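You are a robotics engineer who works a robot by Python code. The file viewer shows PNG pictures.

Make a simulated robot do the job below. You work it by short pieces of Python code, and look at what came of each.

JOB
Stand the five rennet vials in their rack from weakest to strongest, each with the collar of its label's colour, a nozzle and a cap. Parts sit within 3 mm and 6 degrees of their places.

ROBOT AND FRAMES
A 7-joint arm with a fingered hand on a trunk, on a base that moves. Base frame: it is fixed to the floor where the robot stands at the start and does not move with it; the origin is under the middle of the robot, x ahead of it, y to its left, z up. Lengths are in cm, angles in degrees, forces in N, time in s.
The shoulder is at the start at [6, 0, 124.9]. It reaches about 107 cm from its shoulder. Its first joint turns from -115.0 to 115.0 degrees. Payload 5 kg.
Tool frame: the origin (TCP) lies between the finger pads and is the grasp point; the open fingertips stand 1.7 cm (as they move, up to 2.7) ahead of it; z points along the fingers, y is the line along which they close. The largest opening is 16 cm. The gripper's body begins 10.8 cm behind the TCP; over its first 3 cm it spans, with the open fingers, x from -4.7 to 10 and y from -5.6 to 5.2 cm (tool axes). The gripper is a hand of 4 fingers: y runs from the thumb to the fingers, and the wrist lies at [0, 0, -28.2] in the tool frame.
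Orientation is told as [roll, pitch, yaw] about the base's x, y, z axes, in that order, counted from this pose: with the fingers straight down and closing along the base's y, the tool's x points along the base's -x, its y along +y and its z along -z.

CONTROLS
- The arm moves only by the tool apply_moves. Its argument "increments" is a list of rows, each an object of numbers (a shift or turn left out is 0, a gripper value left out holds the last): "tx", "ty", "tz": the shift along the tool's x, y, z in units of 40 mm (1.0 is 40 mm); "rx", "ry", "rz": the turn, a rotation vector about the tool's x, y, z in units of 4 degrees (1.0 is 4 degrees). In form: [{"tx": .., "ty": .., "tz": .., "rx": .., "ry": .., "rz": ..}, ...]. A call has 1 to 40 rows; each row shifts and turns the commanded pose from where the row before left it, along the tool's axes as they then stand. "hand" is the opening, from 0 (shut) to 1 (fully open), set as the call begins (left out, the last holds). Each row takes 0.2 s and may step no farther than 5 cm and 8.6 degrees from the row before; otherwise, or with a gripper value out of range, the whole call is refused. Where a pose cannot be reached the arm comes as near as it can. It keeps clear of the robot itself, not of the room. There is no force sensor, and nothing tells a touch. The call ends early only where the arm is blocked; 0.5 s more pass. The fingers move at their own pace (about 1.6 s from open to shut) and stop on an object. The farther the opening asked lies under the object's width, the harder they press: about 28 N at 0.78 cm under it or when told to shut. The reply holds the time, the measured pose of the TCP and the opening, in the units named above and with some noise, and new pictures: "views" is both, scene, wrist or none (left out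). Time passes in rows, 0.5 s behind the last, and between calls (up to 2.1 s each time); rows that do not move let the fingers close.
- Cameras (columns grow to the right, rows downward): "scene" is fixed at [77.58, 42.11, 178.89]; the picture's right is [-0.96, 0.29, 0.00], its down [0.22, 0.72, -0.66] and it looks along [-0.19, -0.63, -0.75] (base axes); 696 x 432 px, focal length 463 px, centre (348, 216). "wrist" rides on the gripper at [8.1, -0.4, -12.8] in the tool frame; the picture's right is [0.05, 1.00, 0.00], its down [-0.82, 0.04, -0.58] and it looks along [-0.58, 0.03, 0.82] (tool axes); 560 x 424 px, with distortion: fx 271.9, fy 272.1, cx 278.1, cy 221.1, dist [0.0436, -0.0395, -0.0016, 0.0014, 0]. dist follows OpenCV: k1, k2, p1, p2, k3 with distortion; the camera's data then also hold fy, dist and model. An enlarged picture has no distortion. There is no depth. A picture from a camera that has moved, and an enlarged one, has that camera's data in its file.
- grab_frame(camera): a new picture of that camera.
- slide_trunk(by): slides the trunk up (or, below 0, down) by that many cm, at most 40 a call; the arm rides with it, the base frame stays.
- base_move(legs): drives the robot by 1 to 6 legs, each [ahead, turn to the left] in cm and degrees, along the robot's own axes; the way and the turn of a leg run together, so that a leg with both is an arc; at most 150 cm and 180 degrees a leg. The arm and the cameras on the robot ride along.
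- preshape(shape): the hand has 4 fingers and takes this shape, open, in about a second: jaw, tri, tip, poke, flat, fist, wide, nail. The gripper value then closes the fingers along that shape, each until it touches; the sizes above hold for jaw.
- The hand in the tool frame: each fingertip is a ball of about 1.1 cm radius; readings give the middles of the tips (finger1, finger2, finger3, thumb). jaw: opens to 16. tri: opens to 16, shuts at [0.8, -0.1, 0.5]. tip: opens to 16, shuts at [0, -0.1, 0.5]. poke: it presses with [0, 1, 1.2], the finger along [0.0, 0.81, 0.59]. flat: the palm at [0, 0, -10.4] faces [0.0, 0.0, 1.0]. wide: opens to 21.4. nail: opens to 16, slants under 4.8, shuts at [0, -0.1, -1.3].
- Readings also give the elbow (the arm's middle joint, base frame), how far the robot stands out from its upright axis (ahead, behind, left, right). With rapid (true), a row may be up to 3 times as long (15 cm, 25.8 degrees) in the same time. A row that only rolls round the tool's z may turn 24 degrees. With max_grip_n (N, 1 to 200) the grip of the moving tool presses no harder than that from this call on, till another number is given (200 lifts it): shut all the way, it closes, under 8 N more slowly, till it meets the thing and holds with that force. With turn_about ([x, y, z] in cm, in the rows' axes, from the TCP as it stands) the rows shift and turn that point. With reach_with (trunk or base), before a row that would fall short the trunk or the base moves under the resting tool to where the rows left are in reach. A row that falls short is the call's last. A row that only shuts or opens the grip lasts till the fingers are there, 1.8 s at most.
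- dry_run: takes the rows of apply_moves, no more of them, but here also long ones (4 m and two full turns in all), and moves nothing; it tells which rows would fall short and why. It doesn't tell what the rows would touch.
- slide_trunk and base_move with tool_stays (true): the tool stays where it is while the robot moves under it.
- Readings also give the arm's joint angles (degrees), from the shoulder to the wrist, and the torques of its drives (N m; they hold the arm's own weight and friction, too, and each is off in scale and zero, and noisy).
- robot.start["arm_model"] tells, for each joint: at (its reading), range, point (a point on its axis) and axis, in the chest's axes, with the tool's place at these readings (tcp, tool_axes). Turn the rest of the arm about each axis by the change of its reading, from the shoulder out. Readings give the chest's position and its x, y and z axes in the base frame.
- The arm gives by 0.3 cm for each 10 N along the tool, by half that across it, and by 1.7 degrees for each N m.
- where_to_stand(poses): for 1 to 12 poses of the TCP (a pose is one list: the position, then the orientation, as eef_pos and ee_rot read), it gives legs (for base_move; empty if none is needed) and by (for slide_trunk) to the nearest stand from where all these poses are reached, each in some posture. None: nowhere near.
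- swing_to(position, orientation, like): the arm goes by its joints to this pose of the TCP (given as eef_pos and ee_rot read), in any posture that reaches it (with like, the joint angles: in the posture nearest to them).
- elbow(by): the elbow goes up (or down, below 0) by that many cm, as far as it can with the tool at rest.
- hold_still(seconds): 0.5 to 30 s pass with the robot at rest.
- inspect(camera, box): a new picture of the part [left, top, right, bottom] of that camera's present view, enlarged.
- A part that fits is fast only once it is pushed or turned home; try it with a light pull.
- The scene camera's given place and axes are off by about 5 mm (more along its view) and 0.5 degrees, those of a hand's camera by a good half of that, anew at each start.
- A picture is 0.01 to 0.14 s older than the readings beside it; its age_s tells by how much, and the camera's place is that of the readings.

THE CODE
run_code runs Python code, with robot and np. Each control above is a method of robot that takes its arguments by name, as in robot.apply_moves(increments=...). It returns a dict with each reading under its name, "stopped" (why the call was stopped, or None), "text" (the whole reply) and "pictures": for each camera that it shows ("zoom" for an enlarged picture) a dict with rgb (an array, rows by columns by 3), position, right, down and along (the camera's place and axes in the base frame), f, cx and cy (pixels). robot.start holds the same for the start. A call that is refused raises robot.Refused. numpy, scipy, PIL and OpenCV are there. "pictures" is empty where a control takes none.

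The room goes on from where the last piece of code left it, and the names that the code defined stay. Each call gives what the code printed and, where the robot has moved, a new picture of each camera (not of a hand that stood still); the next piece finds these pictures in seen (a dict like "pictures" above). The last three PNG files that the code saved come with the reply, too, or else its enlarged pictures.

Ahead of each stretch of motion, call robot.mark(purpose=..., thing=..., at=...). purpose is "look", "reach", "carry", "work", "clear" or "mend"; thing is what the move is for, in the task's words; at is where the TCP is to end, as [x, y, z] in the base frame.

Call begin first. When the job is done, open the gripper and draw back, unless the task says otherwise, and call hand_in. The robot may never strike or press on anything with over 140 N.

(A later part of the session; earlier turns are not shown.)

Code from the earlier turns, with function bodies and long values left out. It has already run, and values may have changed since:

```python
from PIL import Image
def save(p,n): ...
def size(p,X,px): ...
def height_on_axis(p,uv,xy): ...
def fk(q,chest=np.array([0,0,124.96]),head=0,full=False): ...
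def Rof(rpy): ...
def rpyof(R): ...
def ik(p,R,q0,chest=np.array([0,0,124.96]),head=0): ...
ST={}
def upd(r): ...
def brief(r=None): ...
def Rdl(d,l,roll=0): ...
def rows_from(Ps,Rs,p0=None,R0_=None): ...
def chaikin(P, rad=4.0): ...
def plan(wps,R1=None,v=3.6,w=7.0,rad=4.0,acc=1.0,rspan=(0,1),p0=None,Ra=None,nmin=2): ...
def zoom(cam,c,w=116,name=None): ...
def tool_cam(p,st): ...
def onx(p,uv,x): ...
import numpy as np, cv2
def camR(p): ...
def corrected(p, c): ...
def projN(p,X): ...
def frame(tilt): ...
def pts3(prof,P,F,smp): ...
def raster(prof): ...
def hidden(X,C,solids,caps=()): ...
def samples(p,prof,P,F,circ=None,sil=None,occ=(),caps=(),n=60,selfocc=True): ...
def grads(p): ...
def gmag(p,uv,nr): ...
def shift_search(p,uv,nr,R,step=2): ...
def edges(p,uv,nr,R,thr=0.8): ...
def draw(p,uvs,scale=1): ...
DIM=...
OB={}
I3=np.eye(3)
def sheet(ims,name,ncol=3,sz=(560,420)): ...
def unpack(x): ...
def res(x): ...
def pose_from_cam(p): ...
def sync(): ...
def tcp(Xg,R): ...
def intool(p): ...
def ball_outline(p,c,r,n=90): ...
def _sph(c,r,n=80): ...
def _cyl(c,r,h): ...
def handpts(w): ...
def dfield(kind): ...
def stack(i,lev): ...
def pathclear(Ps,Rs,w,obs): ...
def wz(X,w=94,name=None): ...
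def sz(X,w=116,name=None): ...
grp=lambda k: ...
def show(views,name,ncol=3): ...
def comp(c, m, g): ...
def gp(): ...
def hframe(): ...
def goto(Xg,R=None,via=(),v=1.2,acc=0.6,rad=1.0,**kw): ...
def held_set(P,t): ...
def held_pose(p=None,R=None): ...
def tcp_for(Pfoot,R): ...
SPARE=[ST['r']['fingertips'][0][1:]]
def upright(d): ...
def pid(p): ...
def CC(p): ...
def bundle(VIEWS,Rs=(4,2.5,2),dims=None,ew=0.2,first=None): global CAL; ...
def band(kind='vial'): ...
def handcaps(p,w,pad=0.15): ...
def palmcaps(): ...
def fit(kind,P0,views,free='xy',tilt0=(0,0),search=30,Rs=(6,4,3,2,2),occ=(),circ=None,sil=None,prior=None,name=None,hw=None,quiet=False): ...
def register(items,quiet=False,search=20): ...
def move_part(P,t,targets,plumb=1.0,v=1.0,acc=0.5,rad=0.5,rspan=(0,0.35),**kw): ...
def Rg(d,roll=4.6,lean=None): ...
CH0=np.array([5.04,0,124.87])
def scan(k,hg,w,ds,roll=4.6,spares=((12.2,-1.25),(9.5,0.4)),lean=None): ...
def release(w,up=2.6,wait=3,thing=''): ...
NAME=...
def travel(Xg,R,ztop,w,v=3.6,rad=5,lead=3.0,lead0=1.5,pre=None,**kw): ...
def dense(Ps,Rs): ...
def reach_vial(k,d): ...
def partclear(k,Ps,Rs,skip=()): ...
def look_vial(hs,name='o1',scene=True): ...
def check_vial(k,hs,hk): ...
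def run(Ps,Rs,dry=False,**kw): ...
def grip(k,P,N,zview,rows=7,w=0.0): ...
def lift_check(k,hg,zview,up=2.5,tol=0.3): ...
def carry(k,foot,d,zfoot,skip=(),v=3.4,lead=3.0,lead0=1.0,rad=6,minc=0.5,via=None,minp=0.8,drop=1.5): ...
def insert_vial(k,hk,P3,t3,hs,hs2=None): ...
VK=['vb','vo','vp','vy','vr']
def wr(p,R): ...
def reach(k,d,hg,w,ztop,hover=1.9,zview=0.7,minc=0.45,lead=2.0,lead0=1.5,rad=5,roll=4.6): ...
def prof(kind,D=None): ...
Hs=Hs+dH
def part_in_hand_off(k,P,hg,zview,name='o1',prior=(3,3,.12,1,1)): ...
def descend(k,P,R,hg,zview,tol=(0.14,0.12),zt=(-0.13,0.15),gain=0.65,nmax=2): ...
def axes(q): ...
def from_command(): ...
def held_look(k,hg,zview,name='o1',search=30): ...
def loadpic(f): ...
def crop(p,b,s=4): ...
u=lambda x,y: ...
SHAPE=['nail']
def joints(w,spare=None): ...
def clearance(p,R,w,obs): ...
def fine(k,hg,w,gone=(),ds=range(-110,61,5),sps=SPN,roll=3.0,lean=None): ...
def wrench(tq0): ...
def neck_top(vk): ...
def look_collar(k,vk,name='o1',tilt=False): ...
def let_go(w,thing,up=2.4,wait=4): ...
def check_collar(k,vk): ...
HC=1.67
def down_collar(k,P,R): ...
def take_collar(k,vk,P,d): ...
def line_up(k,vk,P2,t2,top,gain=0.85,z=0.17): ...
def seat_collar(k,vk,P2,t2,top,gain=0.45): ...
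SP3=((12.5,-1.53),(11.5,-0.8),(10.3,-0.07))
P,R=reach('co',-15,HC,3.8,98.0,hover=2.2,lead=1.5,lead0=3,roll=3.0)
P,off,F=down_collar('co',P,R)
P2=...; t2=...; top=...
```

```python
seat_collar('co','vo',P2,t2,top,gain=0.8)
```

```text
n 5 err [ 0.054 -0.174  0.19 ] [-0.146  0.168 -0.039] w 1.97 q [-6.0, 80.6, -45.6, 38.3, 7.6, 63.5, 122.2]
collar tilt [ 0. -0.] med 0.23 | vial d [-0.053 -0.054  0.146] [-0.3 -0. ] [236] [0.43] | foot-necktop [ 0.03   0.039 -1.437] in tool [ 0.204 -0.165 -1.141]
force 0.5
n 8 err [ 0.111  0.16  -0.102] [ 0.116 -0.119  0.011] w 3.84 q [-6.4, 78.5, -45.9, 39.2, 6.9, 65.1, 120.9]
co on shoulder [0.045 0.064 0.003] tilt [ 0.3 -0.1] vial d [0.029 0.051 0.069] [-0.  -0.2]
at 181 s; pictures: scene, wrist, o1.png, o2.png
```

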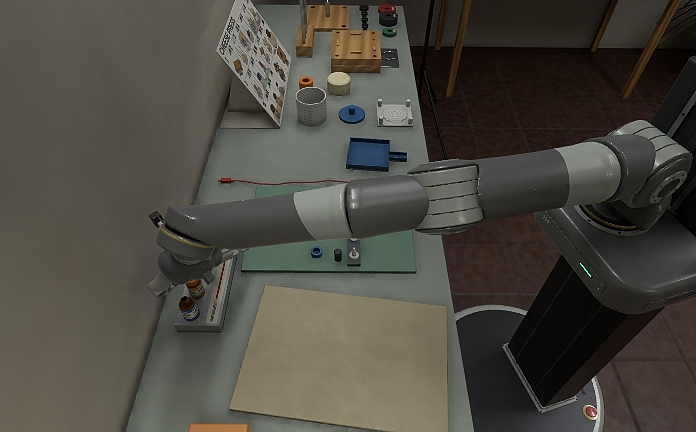

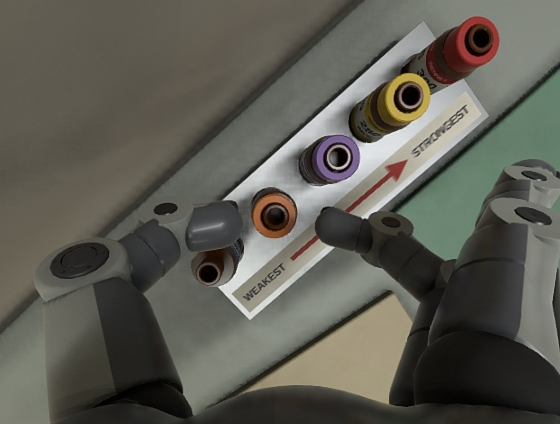

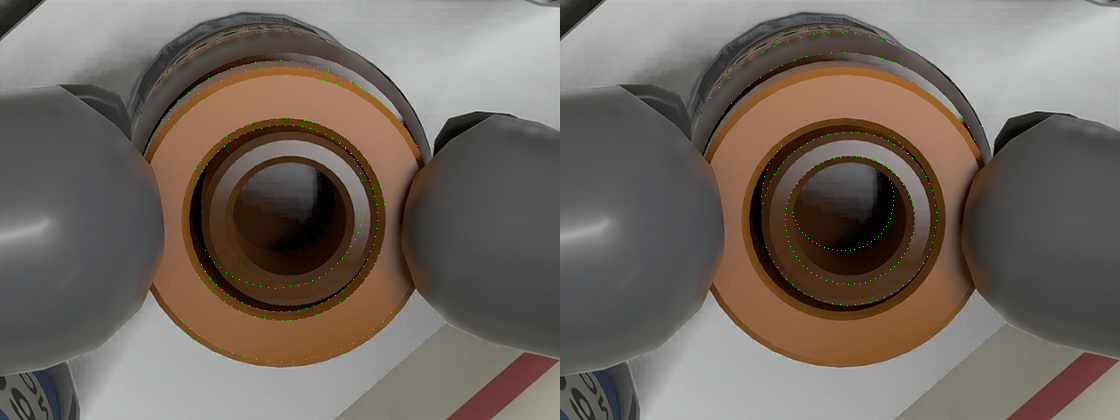

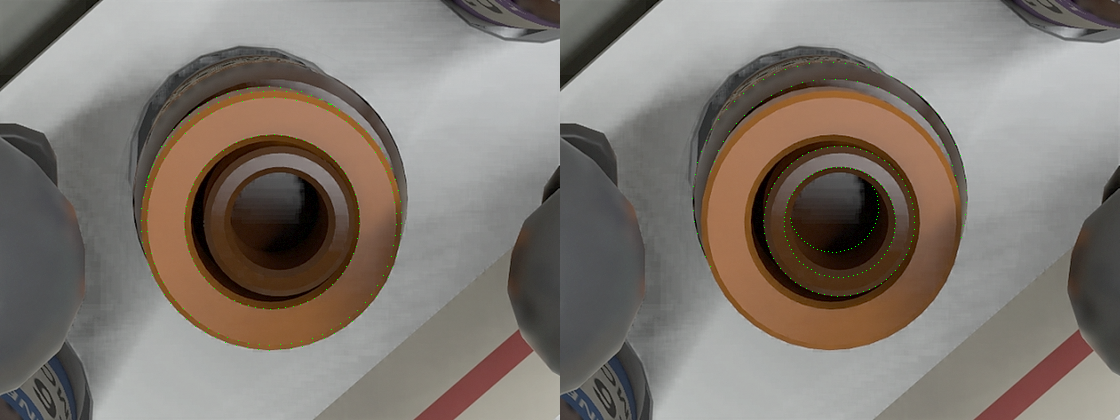

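```python
P,R=reach('cb',1,HC,3.8,98.0,hover=2.2,lead=1.5,lead0=3,roll=3.0)
assert ST['fit']['med'][0]<0.4 and np.hypot(*(P-OB['cb'][1])[:2])<0.5
P,off,F=down_collar('cb',P,R)
```

```text
clear (1.56, 'vo', 6)
14 every row is in reach
n 14 err [-0.193 -0.279  0.093] [ 0.35  -0.282  0.338] w 3.84 q [50.9, 46.0, 21.5, 116.1, 2.3, -3.4, 48.8]
collar P [ 63.313 -25.447  87.015] tilt [0. 0.] d [0.035 0.038 0.012] sd [0.01 0.   0.03] med [0.21] n [366]
off [ 0.242 -0.321 -2.28 ]
n 5 err [0.104 0.211 0.225] [-0.053  0.318 -0.177] w 3.84 q [48.0, 48.7, 19.3, 115.0, 3.8, -5.8, 49.5]
collar P [ 63.447 -25.331  87.181] tilt [0. 0.] d [0.134 0.116 0.178] sd [0.01 0.   0.03] med [0.2] n [364]
off [0.021 0.097 0.069]
force [7.3 0.  0. ] [[3.03, 12.47, -1.57], [0.0, 3.02, -1.18], [-2.99, 12.55, -1.56], [-0.02, -3.01, -1.54]]
at 186 s; pictures: scene, wrist, o1.png
```

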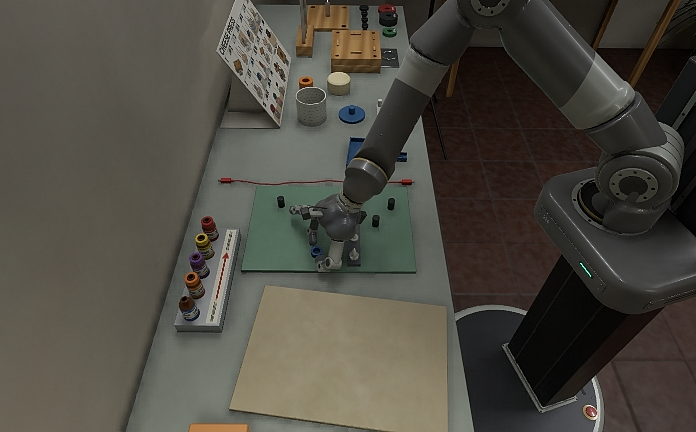

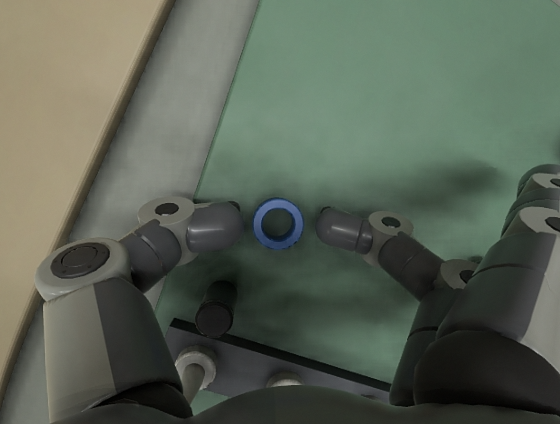

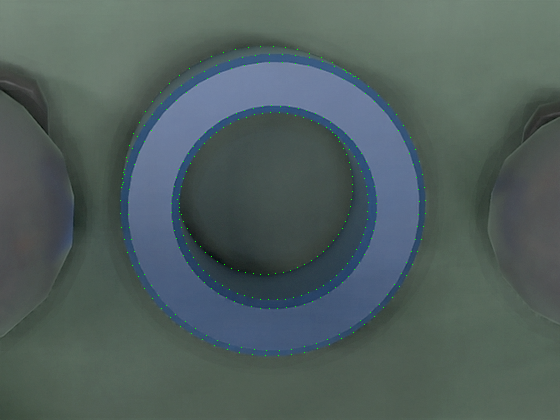

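```python
def grip(k,P,N,zview,rows=7,w=0.0,shift=None):
    inc=[{}]*rows
    if shift is not None: inc=rows_from([ST['p']+np.array(shift)],[ST['R']])+inc[1:]+[{}]
    r=upd(robot.apply_moves(increments=inc,hand=w/16,max_grip_n=N)); sync(); SPARE[0]=r['fingertips'][0][1:]
    print('w',r['width'],r['fingertips'],r['time_s'])
    v=wz(P+[0,0,zview]); P2,t2=fit(OB[k][0],P,[v],'xyzab',name='o2'); held_set(P2,t2); return P2,t2
k,vk='cb','vb'
P2,t2=grip(k,P,5,0.7,rows=8,shift=[0,0,0.1]); n0=ST['hP']+ST['hF']@[0,0,HC]; print('collar in tool',n0)
assert 1.8<ST['r']['width']<2.8 and np.abs(t2).max()<5 and ST['fit']['med'][0]<0.5
robot.mark(purpose='carry',thing=NAME[k]+' to the '+NAME[vk],at=tcp(OB[vk][1]+[0,0,DIM['vT']+HC],Rg(-50,3)).tolist())
goto(gp()+[0,0,1.4],v=0.8,acc=0.4)
P2,t2=held_look(k,HC,0.7); n1=ST['hP']+ST['hF']@[0,0,HC]
assert np.linalg.norm(n1-n0)<0.2 and np.abs(t2).max()<5 and ST['fit']['med'][0]<0.5
SPARE[0]=(9.6,0.4)
r=carry('cb',neck_top('vb')+[0,0,0.7],-51,97.8,skip=('vb',),lead=1.0,lead0=0.5,rad=5,minc=0.45,minp=0.6,drop=1.0)
P2,t2,top=look_collar('cb','vb')
if np.hypot(*(P2-top)[:2])>0.11 or np.abs(t2).max()>2: P2,t2,top=line_up('cb','vb',P2,t2,top,gain=0.75,z=0.22)
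```

```text
w 2.27 [[3.0, 10.0, 0.17], [-0.06, 2.13, -1.19], [-2.91, 12.09, -1.11], [-0.03, -2.6, -1.4]] 188.7
collar P [ 63.475 -25.671  87.183] tilt [-2.2  0.3] d [ 0.027 -0.34   0.003] sd [0.01 0.01 0.03 0.53 0.46] med [0.22] n [301]
collar in tool [ 0.234 -0.134 -1.241]
n 4 err [ 0.16   0.395 -0.296] [ 0.949 -0.107  0.099] w 2.27 q [47.8, 46.9, 19.2, 115.6, 4.1, -4.7, 49.5]
collar P [ 63.651 -25.256  88.298] tilt [-0.6 -0.2] d [0.016 0.013 0.009] sd [0.01 0.01 0.03 0.45 0.41] med [0.17] n [302]
grip point in tool [ 0.241 -0.127 -1.248] w 2.27 [-0.06, 2.13, -1.19] [-0.03, -2.6, -1.4]
clear hand (1.45, 'vb', 47) part (2.28, 'vo')
16 every row is in reach
n 16 err [-0.075 -0.138  0.017] [0.174 0.048 0.068] w 2.22 q [-8.0, 77.0, -40.2, 40.0, 4.8, 61.5, 115.4]
collar tilt [ 0.2 -0.1] med 0.18 | vial d [-0.055 -0.052  0.032] [0. 0.] [209] [0.27] | foot-necktop [ 0.005 -0.094  0.639] in tool [ 0.241 -0.14  -1.195]
at 194 s; pictures: scene, wrist, o2.png, o1.png
```

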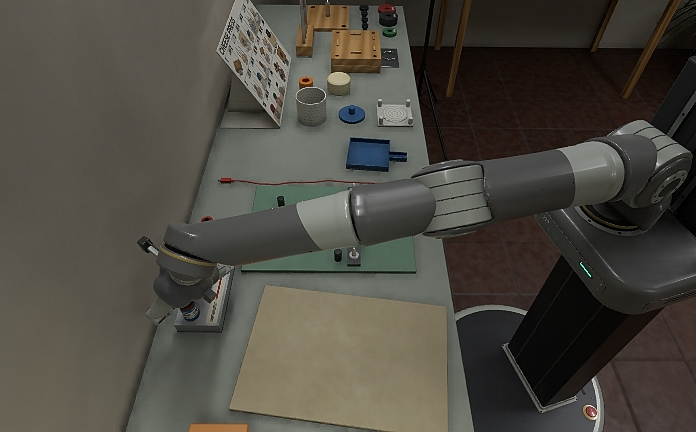

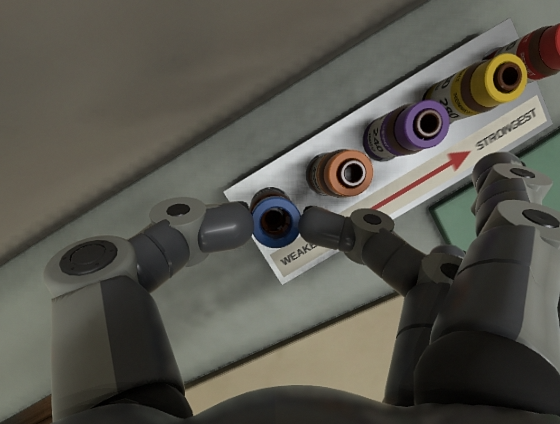

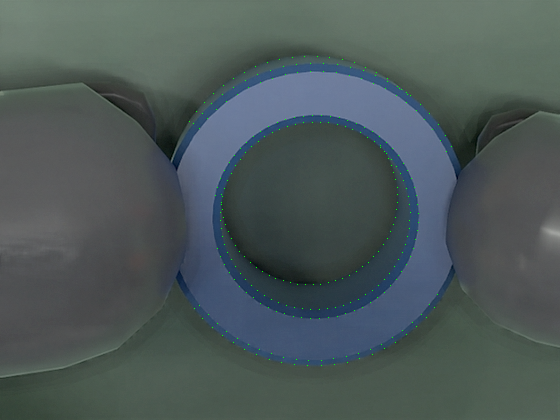

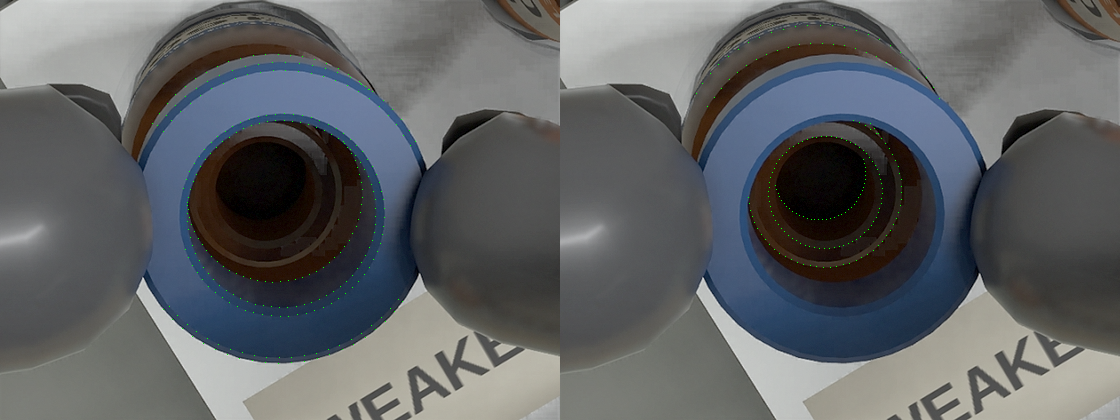

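```python
seat_collar('cb','vb',P2,t2,top,gain=0.7)
GT=np.array([0.165,-0.08,0.615]); GN=np.array([0.165,-0.12,-1.215]); SPT=((12.3,-1.35),(11.0,-0.4),(9.5,0.45))
for sh,G,hg,ro in(('tip',GT,0.75+1.4,4.6),('nail',GN,0.75+1.75,3)):
    SHAPE[0]=sh; print(sh); gone=[]
    for k in('n1','n2','n3','n4','n5'): fine(k,hg,2.0,gone,ds=range(-100,21,10),sps=SPT,roll=ro); gone.append(k)
    for k in('k1','k2','k3','k4','k5'): fine(k,2.3,2.9,gone,ds=range(-100,21,10),sps=SPT,roll=ro)
SHAPE[0]='nail'; G=GN
```

```text
n 6 err [-0.145  0.049 -0.055] [-0.041  0.067  0.128] w 2.22 q [-8.1, 78.3, -39.8, 40.7, 5.5, 59.2, 116.5]
collar tilt [ 1.2 -4.2] med 0.21 | vial d [0.042 0.065 0.022] [ 0.6 -1.1] [231] [0.2] | foot-necktop [ 0.072 -0.036 -1.457] in tool [ 0.349 -0.121 -1.292]
force 1.9
Traceback (most recent call last):
  File "code103", line 2, in <module>
    seat_collar('cb','vb',P2,t2,top,gain=0.7)
    ~~~~~~~~~~~^^^^^^^^^^^^^^^^^^^^^^^^^^^^^^
  File "code94", line 6, in seat_collar
    assert (P2-top)[2]<-NH+0.2 and np.abs(t2).max()<4
           ^^^^^^^^^^^^^^^^^^^^^^^^^^^^^^^^^^^^^^^^^^
AssertionError
at 195 s; pictures: scene, wrist, o1.png
```

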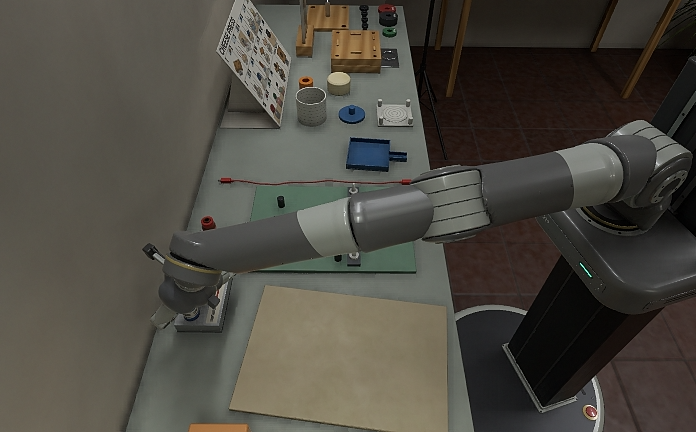

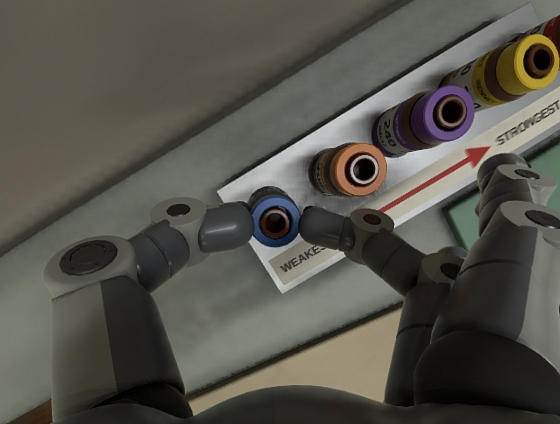

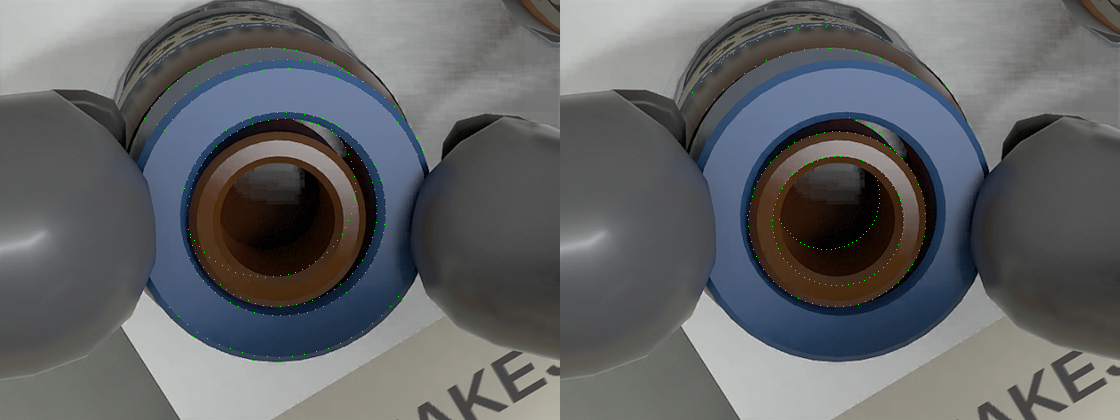

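```python
let_go(3.8,NAME['cb']); check_collar('cb','vb')
GT=np.array([0.165,-0.08,0.615]); GN=np.array([0.165,-0.12,-1.215]); SPT=((12.3,-1.35),(11.0,-0.4),(9.5,0.45))
for sh,G,hg,ro in(('tip',GT,0.75+1.4,4.6),('nail',GN,0.75+1.75,3)):
    SHAPE[0]=sh; print(sh); gone=[]
    for k in('n1','n2','n3','n4','n5'): fine(k,hg,2.0,gone,ds=range(-100,21,10),sps=SPT,roll=ro); gone.append(k)
    for k in('k1','k2','k3','k4','k5'): fine(k,2.3,2.9,gone,ds=range(-100,21,10),sps=SPT,roll=ro)
SHAPE[0]='nail'; G=GN
```

```text
n 8 err [ 0.116 -0.039  0.125] [ 0.117 -0.177 -0.021] w 3.68 q [-8.4, 76.3, -40.1, 41.3, 4.9, 60.9, 115.3]
cb on shoulder [-0.074 -0.042 -0.003] tilt [-0.  -0.1] vial d [0.075 0.016 0.071] [ 0.1 -0.1]
tip
n1 -100:0.0k1 -90:0.0k1 -80:0.1k1 -70:0.4k1 -60:0.8k1 -50:1.1k1 -40:0.4k3 -30:0.0k3 -20:0.2k3 -10:0.0n3 0:0.0n3 10:0.0n3 20:0.8n2
n2 -100:2.0 -90:1.4k1 -80:1.1k1 -70:1.1k1 -60:0.8k3 -50:0.0k3 -40:0.0k3 -30:0.4n4 -20:0.9k3 -10:0.0n4 0:0.0n4 10:0.0n4 20:0.0k2
n3 -100:1.2k3 -90:0.9k3 -80:0.8k3 -70:0.1k4 -60:0.0k4 -50:0.2k4 -40:0.6n5 -30:0.4n5 -20:1.1n4 -10:0.0n5 0:0.0n5 10:0.0n5 20:0.8n4
n4 -100:0.0k4 -90:0.0k4 -80:0.0k4 -70:0.2k4 -60:0.9k2 -50:1.2k2 -40:1.5 -30:1.3n5 -20:1.1n5 -10:0.9n5 0:0.5n5 10:0.3n5 20:0.8n5
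n5 -100:0.7k4 -90:1.6 -80:2.6 -70:2.5 -60:2.9 -50:3.4 -40:3.8 -30:4.0 -20:4.2 -10:4.1 0:4.6 10:3.9 20:3.5
k1 -100:5.2 -90:3.9 -80:2.8 -70:2.3 -60:2.4 -50:0.5k3 -40:0.0k3 -30:1.4k3 -20:2.3 -10:0.9k2 0:0.0k2 10:0.5k2 20:2.1
k2 -100:0.0k3 -90:0.0k3 -80:0.1k4 -70:1.2k4 -60:2.7 -50:4.1 -40:4.9 -30:5.2 -20:5.9 -10:5.7 0:4.7 10:3.7 20:2.8
k3 -100:3.3 -90:2.2 -80:1.3k4 -70:1.0k4 -60:1.2k4 -50:1.1k4 -40:0.3k4 -30:0.0k4 -20:0.2k4 -10:0.8k4 0:1.9 10:2.7 20:1.9
k4 -100:1.9 -90:1.3k3 -80:0.9k3 -70:1.1k3 -60:1.4k3 -50:1.6 -40:1.8 -30:2.3 -20:3.0 -10:3.6 0:4.0 10:4.5 20:5.0
k5 -100:0.6k2 -90:2.1 -80:3.5 -70:5.0 -60:6.1 -50:7.0 -40:8.5 -30:8.3 -20:8.4 -10:7.5 0:7.1 10:7.3 20:6.4
nail
n1 -100:0.0k1 -90:0.0k1 -80:0.1k1 -70:0.5k1 -60:0.5k3 -50:0.9n3 -40:0.0k3 -30:0.0k3 -20:0.1k3 -10:0.0n2 0:0.0n2 10:0.0n3 20:0.7k2
n2 -100:1.6 -90:0.8k3 -80:0.5k1 -70:0.0k1 -60:0.0k1 -50:0.0k3 -40:0.0k3 -30:0.0n4 -20:0.1n3 -10:0.0n3 0:0.0n3 10:0.0n4 20:0.0k2
n3 -100:0.1k4 -90:0.2k3 -80:0.4k3 -70:0.0k4 -60:0.0k4 -50:0.0k4 -40:0.0n5 -30:0.0n5 -20:0.1n4 -10:0.0n4 0:0.0n4 10:0.0n5 20:1.0n4
n4 -100:0.0k2 -90:0.0k2 -80:0.0k2 -70:0.0k2 -60:0.2k2 -50:0.5k2 -40:0.9n5 -30:0.3n5 -20:0.1n5 -10:0.0n5 0:0.0n5 10:0.2n5 20:0.9k3
n5 -100:0.4k4 -90:1.9 -80:2.2 -70:1.9 -60:1.9 -50:2.1 -40:2.2 -30:2.4 -20:2.9 -10:3.5 0:3.8 10:3.8 20:3.0
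k1 -100:4.2 -90:2.6 -80:1.3k3 -70:0.5k3 -60:1.5k3 -50:0.0k3 -40:0.2k3 -30:0.3k2 -20:0.7k2 -10:0.1k2 0:0.0k2 10:1.1k2 20:2.1
k2 -100:0.0k3 -90:0.1k3 -80:0.2k4 -70:1.8 -60:2.8 -50:4.1 -40:4.3 -30:4.3 -20:4.9 -10:5.2 0:4.8 10:3.7 20:2.6
k3 -100:2.5 -90:1.4k4 -80:0.4k4 -70:0.1k4 -60:0.1k4 -50:0.3k4 -40:0.0k4 -30:0.0k4 -20:0.0k4 -10:0.3k4 0:0.7k4 10:1.6 20:0.8k2
k4 -100:2.0 -90:1.1k3 -80:0.5k3 -70:0.0k3 -60:0.0k3 -50:0.2k3 -40:0.3k3 -30:1.0k3 -20:1.9 -10:2.8 0:3.7 10:4.4 20:4.9
k5 -100:1.0k2 -90:2.4 -80:3.7 -70:4.9 -60:6.0 -50:7.2 -40:7.9 -30:7.6 -20:7.8 -10:6.8 0:6.3 10:6.5 20:6.3
at 198 s; pictures: scene, wrist, o2.png
```

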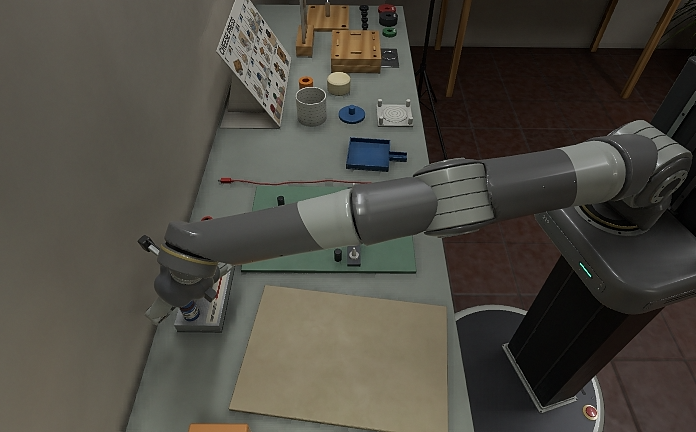

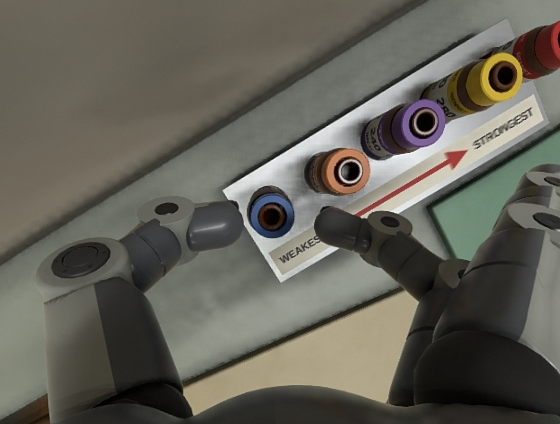

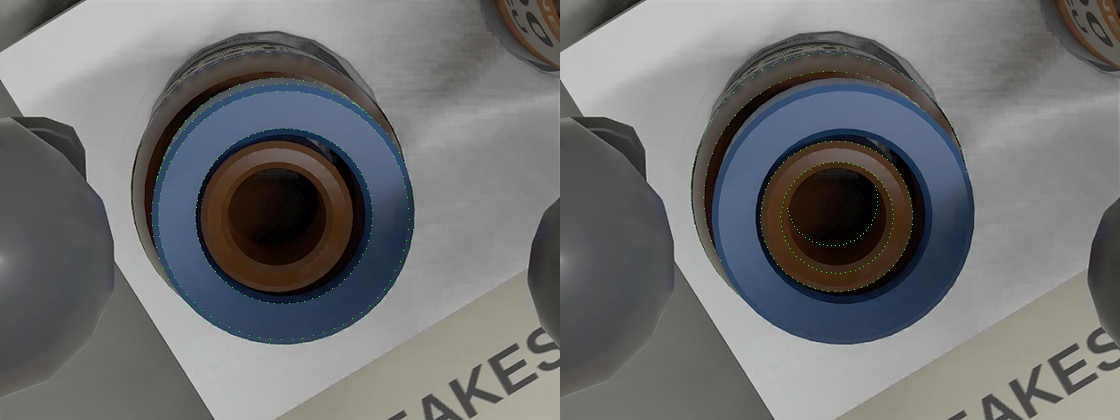

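```python
_hp=handpts
def handpts(w):
    o=_hp(w); F=joints(w)
    if SHAPE[0]=='tip': o.append(np.array([F[1][0][0]+[x,-.4,1.75] for x in(-.6,0,.6)]+[F[0][0][0]+[x,.1,1.55] for x in(-.55,0,.55)]))
    return o
SHAPE[0]='tip'; G=GT; HN=0.75+1.4; gone=[]
for k in('n5','n4','n3','n2','n1'): fine(k,HN,2.0,gone,ds=range(-110,21,5),sps=SPT,roll=4.6); gone.append(k)
for d in(-45,-52,-58,-64):
    R=Rg(d); out=[]
    for i,k in enumerate(VK):
        o={j:OB[j] for j in OB if j[0] in'vc' and j[1]!=k[1]}
        for j in VK[i+1:]: o['n'+j]=('noz',neck_top(j))
        p=tcp(neck_top(k)+[0,0,HN],R); q,e=ik(p,R,np.array([-5,75,-43,42,5,60,115.]),CH0); c1=clearance(p,R,2.2,o)
        for j in VK: 
            if j!=k: o['n'+j]=('noz',neck_top(j))
        for j in VK[i+1:]: o['k'+j]=('cap',neck_top(j)+[0,0,.75])
        p=tcp(neck_top(k)+[0,0,.75+2.3],R)
        out.append((c1,clearance(p,R,2.9,o),int(q[3])))
    print(d,out)
SHAPE[0]='nail'; G=GN
```

```text
n5 -110:0.0k4 -105:0.3k4 -100:0.7k4 -95:1.1k4 -90:1.6 -85:2.2 -80:2.0 -75:1.7 -70:1.4n4 -65:1.1n4 -60:0.8n4 -55:0.6n4 -50:0.2n4 -45:0.0n4 -40:0.1n4 -35:0.3n4 -30:0.5n4 -25:0.6n4 -20:0.6n4 -15:0.8n4 -10:0.8n4 -5:1.0n4 0:1.2n4 5:1.4n4 10:1.4n4 15:1.4n4 20:1.5n4
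n4 -110:0.1k2 -105:0.1k2 -100:0.0k4 -95:0.0k4 -90:0.0k4 -85:0.0k4 -80:0.0k4 -75:0.0k4 -70:0.2k4 -65:0.7k4 -60:0.9n3 -55:0.6n3 -50:0.2n3 -45:0.0n3 -40:0.1n3 -35:0.3n3 -30:0.5n3 -25:0.6n3 -20:0.6n3 -15:0.8n3 -10:0.8n3 -5:1.0n3 0:1.2n3 5:1.4n3 10:1.4n3 15:1.4n3 20:1.5n3
n3 -110:1.3k3 -105:1.2k3 -100:1.2k3 -95:1.1k3 -90:0.9k3 -85:0.8k3 -80:0.8k3 -75:0.9k3 -70:0.1k4 -65:0.0k4 -60:0.0k4 -55:0.0k4 -50:0.2k4 -45:0.0n2 -40:0.1n2 -35:0.3n2 -30:0.5n2 -25:0.6n2 -20:0.6n2 -15:0.8n2 -10:0.8n2 -5:1.0n2 0:1.2n2 5:1.4n2 10:1.4n2 15:1.4n2 20:1.5n2
n2 -110:2.5 -105:2.2 -100:2.0 -95:1.6 -90:1.4k1 -85:1.2k1 -80:1.1k1 -75:1.1k1 -70:1.1k1 -65:1.1n1 -60:0.8k3 -55:0.3k3 -50:0.0k3 -45:0.0n1 -40:0.0k3 -35:0.2k3 -30:0.4k3 -25:0.5k3 -20:0.7n1 -15:0.8n1 -10:0.8n1 -5:1.0n1 0:1.2k2 5:1.4n1 10:0.6k2 15:0.0k2 20:0.0k2
n1 -110:0.0k1 -105:0.0k1 -100:0.0k1 -95:0.0k1 -90:0.0k1 -85:0.0k1 -80:0.1k1 -75:0.1k1 -70:0.2k1 -65:0.4k1 -60:0.6k1 -55:0.8k1 -50:1.1k1 -45:1.3k1 -40:0.4k3 -35:0.0k3 -30:0.0k3 -25:0.0k3 -20:0.2k3 -15:1.1k3 -10:1.6 -5:1.9 0:1.7 5:1.5k1 10:1.1k2 15:0.7k2 20:0.9k1
-45 [((1.73, 'nvo'), (1.4, 'kvo'), 46), ((1.49, 'nvp'), (0.29, 'nvb'), 51), ((1.65, 'nvy'), (0.45, 'nvo'), 53), ((1.61, 'nvr'), (0.11, 'nvp'), 55), ((1.9, 'cy'), (0.22, 'nvy'), 55)]
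-52 [((1.77, 'nvo'), (1.64, 'kvo'), 39), ((1.53, 'nvp'), (0.75, 'nvb'), 46), ((1.65, 'nvy'), (0.72, 'nvo'), 48), ((1.61, 'nvr'), (0.62, 'nvp'), 51), ((2.04, 'cy'), (0.66, 'nvy'), 51)]
-58 [((1.84, 'nvo'), (1.84, 'kvo'), 30), ((1.65, 'nvp'), (1.08, 'nvb'), 39), ((1.73, 'nvy'), (1.15, 'nvo'), 43), ((1.73, 'nvr'), (0.92, 'nvp'), 46), ((2.18, 'cy'), (1.0, 'nvy'), 47)]
-64 [((1.96, 'nvo'), (2.0, 'kvo'), 11), ((1.8, 'nvp'), (1.5, 'nvb'), 30), ((1.84, 'nvy'), (1.5, 'nvo'), 35), ((1.84, 'nvr'), (1.34, 'nvp'), 40), ((2.34, 'cy'), (1.44, 'nvy'), 41)]
at 198 s; pictures: none, as the robot has not moved
```

```python
NAME.update({k:'nozzle' for k in('n1','n2','n3','n4','n5')}); NAME.update({k:'cap' for k in('k1','k2','k3','k4','k5')})
robot.mark(purpose='reach',thing='nozzle for the red vial',at=(OB['n5'][1]+[0,0,HN+0.4]).tolist())
Ps,Rs=travel(np.array([66,-33,101.]),Rg(-68,4.6),101,3.8,lead0=3)
print(pathclear(*dense(Ps,Rs),3.8,OB)); run(Ps,Rs)
r=upd(robot.preshape(shape='tip')); sync(); SHAPE[0]='tip'; G=GT
# map the necks and collars with the scene camera while the rack is in plain view
s1=sz(OB['vo'][1]+[0,0,6]); s2=sz(OB['vy'][1]+[0,0,6]); ims=[]
for i,k in enumerate(VK):
    c='c'+k[1]; sv=s1 if i<3 else s2
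    occ=[(prof(OB[j][0]),OB[j][1],I3) for j in OB if j[0] in'vc']
    Pv,_=fit('vial',OB[k][1],[sv],'xy',circ=[3,5,6,8],sil=[2],search=4,occ=occ,quiet=True); m1=ST['fit']['med'][0]
    Pc,_=fit('collar',OB[c][1],[sv],'xy',circ=[2,3,4],search=4,occ=occ,quiet=True)
    print(k,'vial moved',(Pv-OB[k][1])[:2],'off hole',(Pv-Hs[i])[:2],'collar-vial',(Pc-Pv)[:2],(OB[c][1]-OB[k][1])[:2],round(m1,2),ST['fit']['med'])
save(sz(OB['vp'][1]+[0,0,5],w=174),'o1.png')
```

```text
(1.97, 'cb', 0)
n 13 err [-0.185  0.215 -0.063] [-0.086 -0.2   -0.047] w 3.68 q [-11.2, 48.7, -44.4, 101.0, 12.0, 29.7, 115.4]
vb vial moved [0.032 0.005] off hole [0.059 0.076] collar-vial [-0.078 -0.037] [-0.074 -0.042] 0.25 [0.21295709019150036]
vo vial moved [ 0.004 -0.007] off hole [-0.082 -0.056] collar-vial [0.04  0.059] [0.045 0.064] 0.25 [0.18384050750215597]
vp vial moved [ 0.019 -0.002] off hole [0.167 0.006] collar-vial [-0.035  0.021] [-0.031  0.02 ] 0.35 [0.19190528077934935]
vy vial moved [ 0.113 -0.132] off hole [ 0.049 -0.093] collar-vial [-0.009  0.081] [0.015 0.068] 0.29 [0.23944291372748497]
vr vial moved [ 0.019 -0.001] off hole [-0.106  0.059] collar-vial [0.001 0.08 ] [0.002 0.073] 0.29 [0.2278038894735001]
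at 202 s; pictures: scene, wrist, o1.png
```

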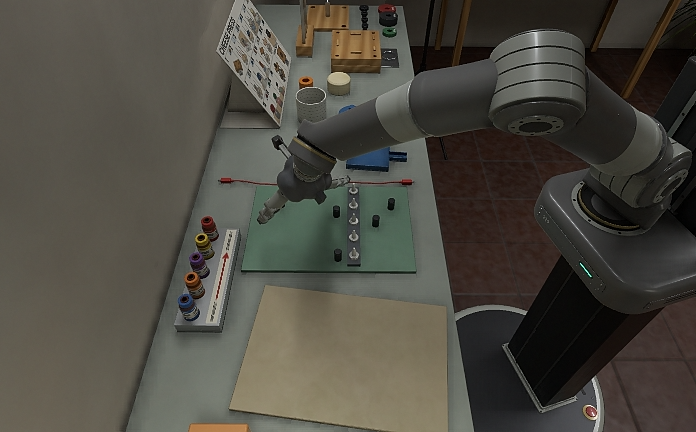

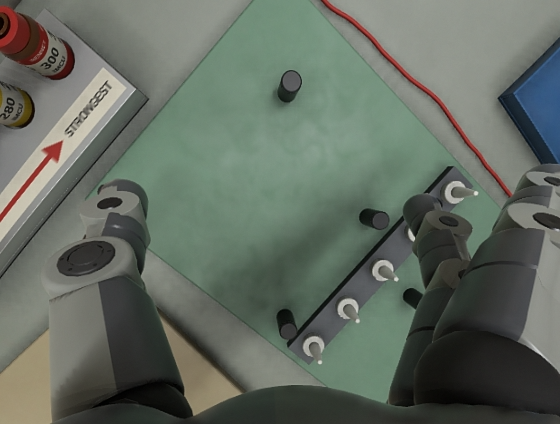

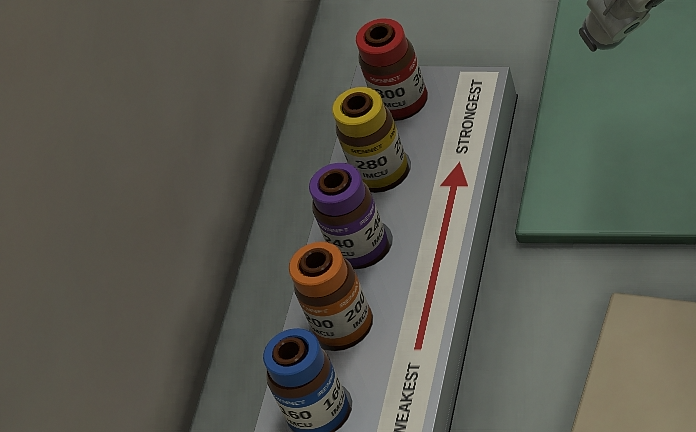

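```python
def map_rack(keys=None):
    s1=sz(OB['vo'][1]+[0,0,7]); s2=sz(OB['vy'][1]+[0,0,7])
    for i,k in enumerate(VK):
        if keys and k not in keys: continue
        c='c'+k[1]; sv=s1 if i<3 else s2
        occ=[(prof(OB[j][0]),OB[j][1],I3) for j in OB if OB[j][0]!='hole' and OB[j][1][0]>85]
        Pv,_=fit('vial',OB[k][1],[sv],'xy',circ=[3,5,6,8],sil=[2],search=4,occ=occ,quiet=True); m1=ST['fit']['med'][0]
        Pc,_=fit('collar',OB[c][1],[sv],'xy',circ=[2,3,4],search=4,occ=occ,quiet=True)
        print(k,'moved',(Pv-OB[k][1])[:2],'off hole',(Pv-Hs[i])[:2],'collar-vial',(Pc-Pv)[:2],round(m1,2),np.round(ST['fit']['med'],2))
        OB[k][1]=Pv; OB[c][1]=Pc
map_rack()
P,R=reach('n5',-80,HN,2.0,101,hover=2.6,zview=1.8,lead=1.5,rad=6)
save(ST['v'],'o2.png')
```

```text
vb moved [0.035 0.007] off hole [0.061 0.079] collar-vial [-0.081 -0.038] 0.26 [0.22]
vo moved [ 0.    -0.007] off hole [-0.086 -0.056] collar-vial [0.043 0.058] 0.26 [0.18]
vp moved [0.018 0.001] off hole [0.167 0.009] collar-vial [-0.036  0.018] 0.27 [0.22]
vy moved [ 0.108 -0.132] off hole [ 0.044 -0.093] collar-vial [0.003 0.076] 0.37 [0.23]
vr moved [0.022 0.001] off hole [-0.103  0.061] collar-vial [0.001 0.077] 0.29 [0.19]
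clear (1.21, 'n5', 32)
11 every row is in reach
n 11 err [0.004 0.034 0.19 ] [-0.192  0.382 -0.005] w 2.56 q [4.5, 46.6, -38.6, 117.3, 20.2, 10.3, 114.5]
noz P [ 48.49  -41.962  88.17 ] tilt [0. 0.] d [-0.03  -0.079  0.038] sd [0.01 0.01 0.08] med [0.55] n [226]
off [ 0.104  0.049 -2.752]
at 205 s; pictures: scene, wrist, o1.png, o2.png
```

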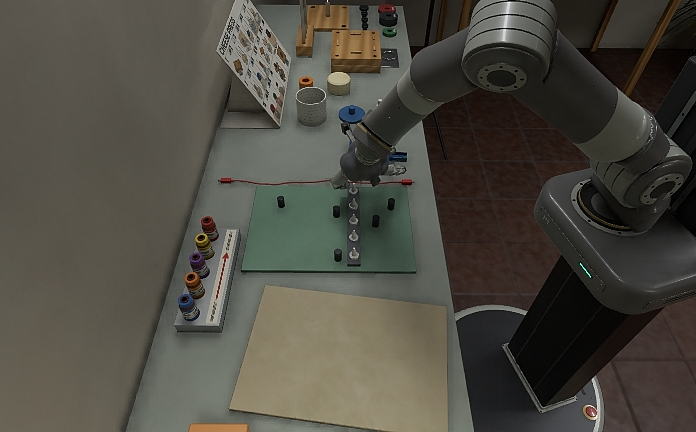

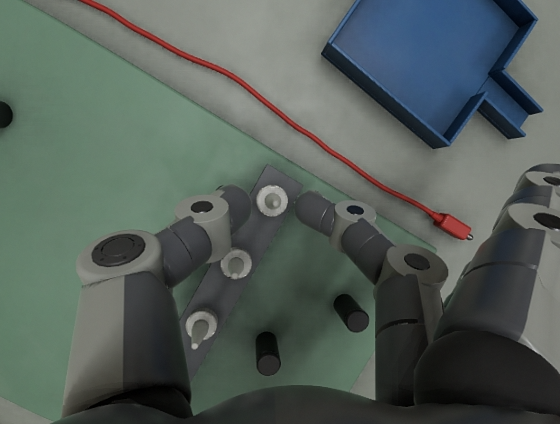

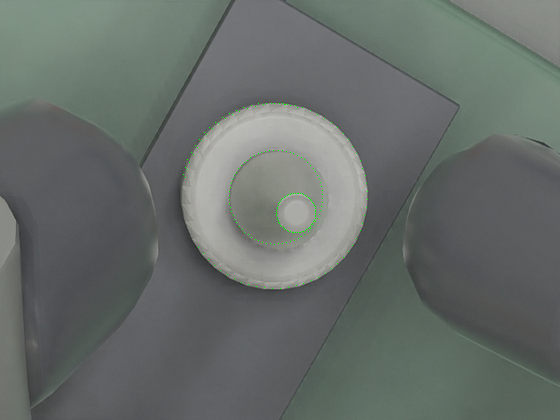

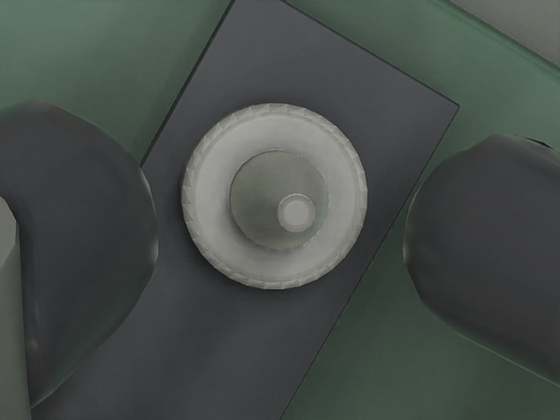

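```python
HN=2.25
r=upd(robot.hold_still(seconds=0.5)); sync(); print(r['width'],r['fingertips'])
P,off=part_in_hand_off('n5',P,HN,1.8)
P=descend('n5',P,R,HN,1.8,tol=(0.09,0.10),zt=(-0.15,0.12),gain=0.65,nmax=2); print(ST['r']['width'],ST['r']['fingertips'])
```

```text
2.11 [[3.02, 12.34, -1.37], [-0.02, 1.59, 0.59], [-3.0, 12.3, -1.47], [0.0, -2.33, 0.27]]
noz P [ 48.474 -41.951  88.166] tilt [0. 0.] d [-0.016  0.011  0.034] sd [0.01 0.01 0.09] med [0.49] n [218]
off [ 0.076  0.08  -2.657]
n 5 err [ 0.008  0.042 -0.095] [ 0.158 -0.151  0.052] w 1.96 q [7.9, 48.8, -34.9, 116.5, 22.2, 6.9, 114.6]
noz P [ 48.456 -41.822  88.109] tilt [0. 0.] d [-0.018  0.129 -0.023] sd [0.01 0.01 0.07] med [0.62] n [195]
off [-0.089  0.012  0.039]
1.96 [[2.95, 12.51, -1.54], [0.09, 2.04, 0.63], [-3.02, 12.48, -1.5], [0.05, -2.32, 0.45]]
at 207 s; pictures: scene, wrist, o1.png
```

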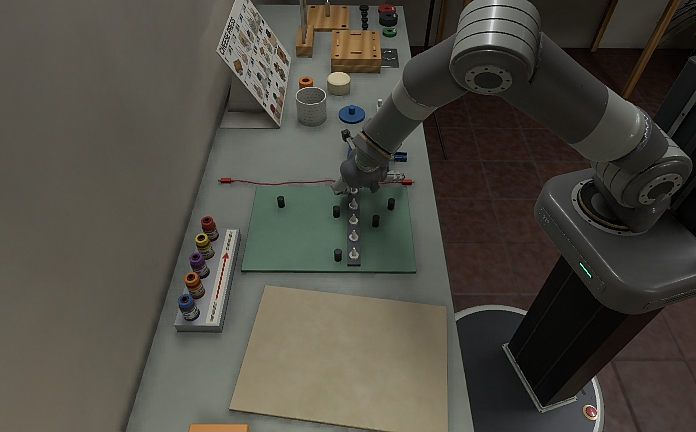

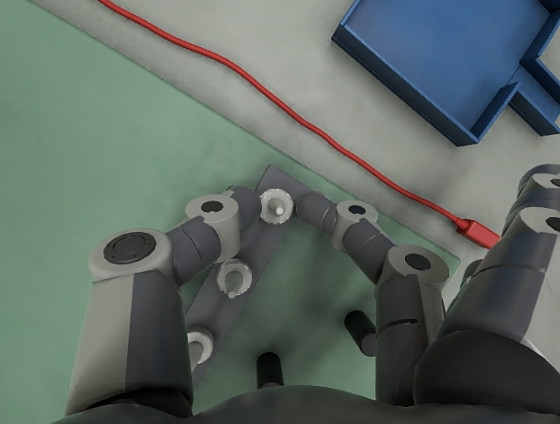

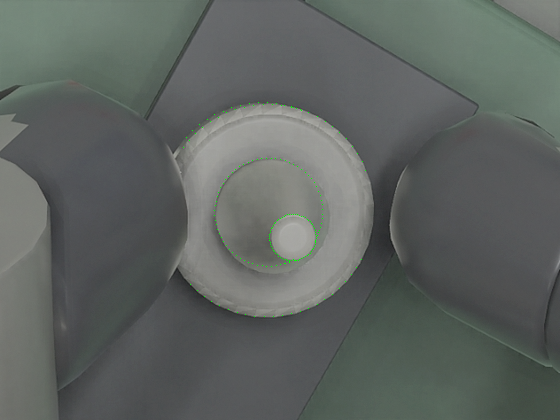

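```python
P2,t2=grip('n5',P,5,1.8,rows=8); print('cone in tool',ST['hP']+ST['hF']@[0,0,HN])
```

```text
w 0.52 [[3.05, 10.08, 0.23], [0.01, 1.27, 0.59], [-3.04, 10.11, 0.14], [-0.01, -1.47, 0.34]] 208.9
noz P [ 48.34  -41.801  88.089] tilt [ 0.  -0.1] d [-0.116  0.021 -0.02 ] sd [0.04 0.01 0.15 0.33 0.7 ] med [0.62] n [120]
cone in tool [0.049 0.045 0.581]
at 209 s; pictures: scene, wrist, o2.png
```

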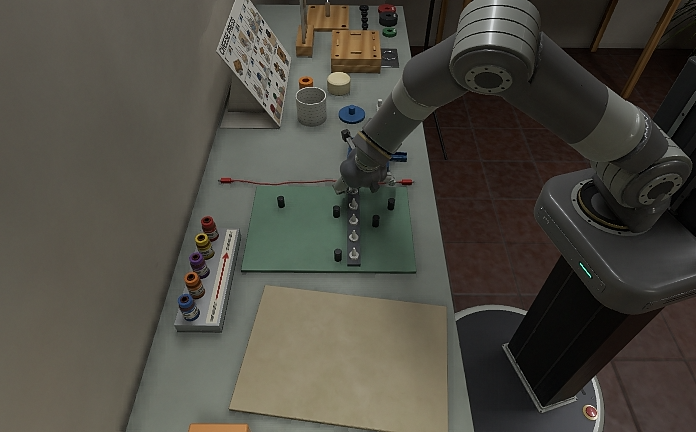

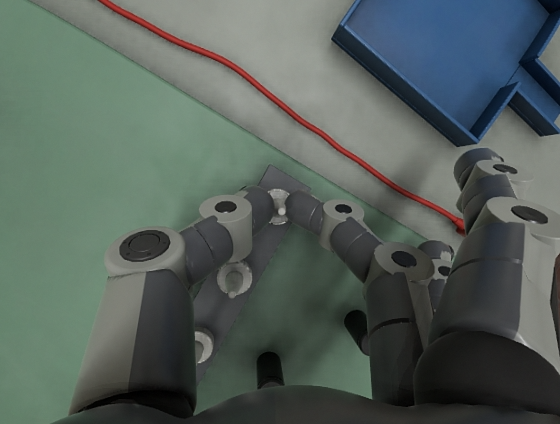

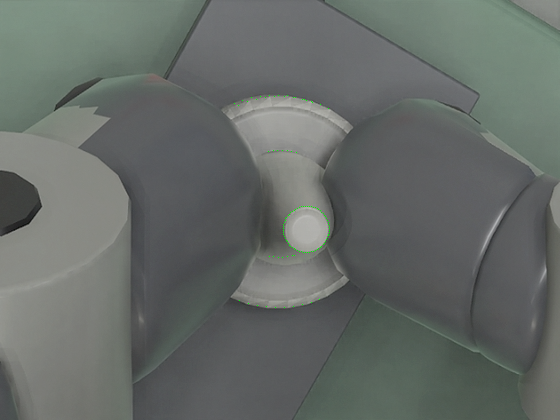

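```python
def handcaps(p,w,pad=0.15):
    tp,tR=pose_from_cam(p); C=[]
    for j,F in enumerate(joints(w)):
        if pad<0.2 and j<2:
            a=F[0][0].copy(); a[1]=(w/2+1.1) if j==0 else -(w/2+1.3)
            C.append((tp+tR@a,tp+tR@F[1][0],(1.1,1.3)[j]+0.04))
        else: C.append((tp+tR@F[0][0],tp+tR@F[1][0],1.2+pad))
        for i in(1,2): C.append((tp+tR@F[i][0],tp+tR@F[i+1][0],1.35+pad))
        for i in(1,2): C.append((tp+tR@(F[i][0]+[.8,0,0]),tp+tR@(F[i][0]-[.8,0,0]),F[i][1]+pad+.1))
    return C
robot.mark(purpose='carry',thing='nozzle to the red vial',at=tcp(neck_top('vr')+[0,0,HN],Rg(-52)).tolist())
goto(gp()+[0,0,2.4],v=0.9,acc=0.4)
P2,t2=held_look('n5',HN,1.8)
s_=sz(P2,name='o2'); vh=wz(OB['n5'][1],name='o3')
```

```text
n 5 err [-0.156 -0.088  0.12 ] [ 0.182 -0.12  -0.137] w 0.52 q [6.0, 46.1, -37.4, 117.5, 21.1, 9.4, 113.5]
noz P [ 48.191 -41.88   90.607] tilt [ 0.2 -0.3] d [ 0.002  0.    -0.   ] sd [0.04 0.01 0.14 0.3  0.52] med [0.6] n [138]
grip point in tool [0.048 0.045 0.58 ] w 0.52 [0.01, 1.27, 0.59] [-0.01, -1.47, 0.34]
at 210 s; pictures: scene, wrist, o1.png, o2.png, o3.png
```

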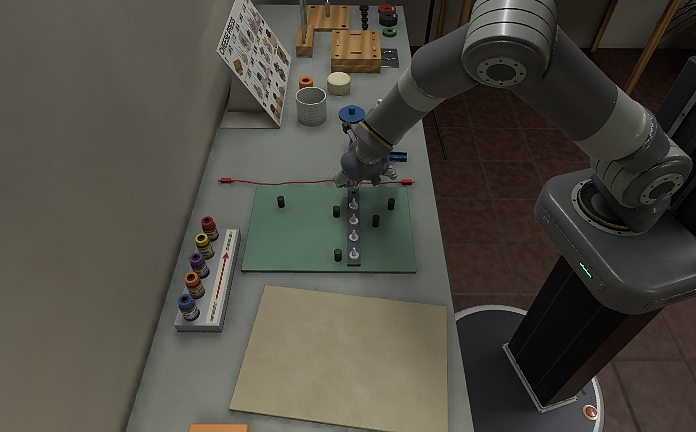

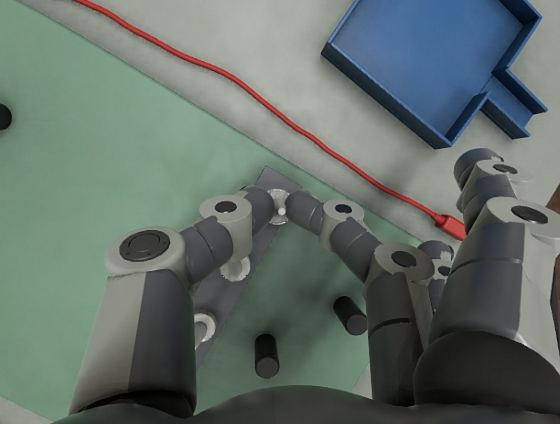

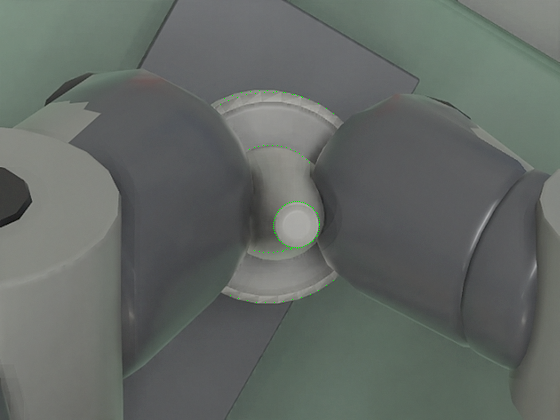

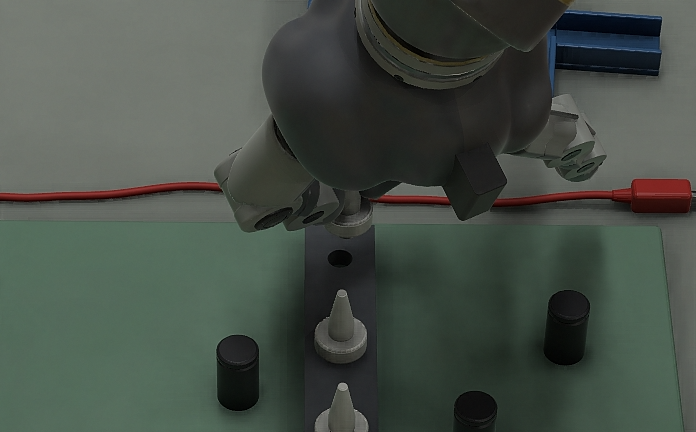

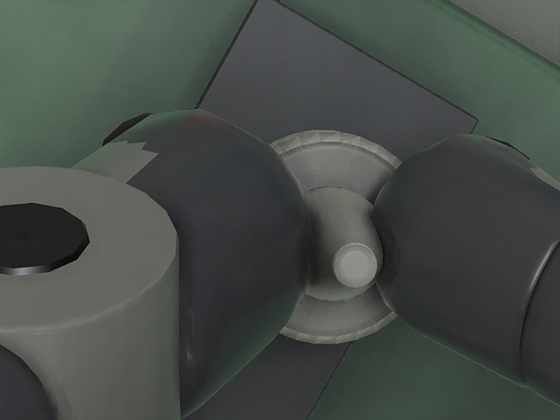

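```python
P3,t3=fit('noz',P2,[s_],'xy',tilt0=t2,circ=[1,2],sil=[1],search=4,hw=0.5,quiet=True) if False else (P2,t2)
pc=CC(s_); a=np.linspace(0,2*np.pi,50)
L=[projN(pc,P2+np.stack([r*np.cos(a),r*np.sin(a),z+0*a],1)) for r,z in((1.146,0),(0.45,-0.9),(0.45,-0.7))]+[projN(pc,OB['n5'][1]+np.stack([.53*np.cos(a),.53*np.sin(a),0*a],1))]
i0=draw(s_,[],8)[190*8:280*8,305*8:395*8]; i1=draw(s_,L,8)[190*8:280*8,305*8:395*8]
Image.fromarray(np.clip(np.hstack([i0,i1])*1.4,0,255).astype('uint8')).save('o1.png')
```

```text
at 210 s; pictures: o1.png
```

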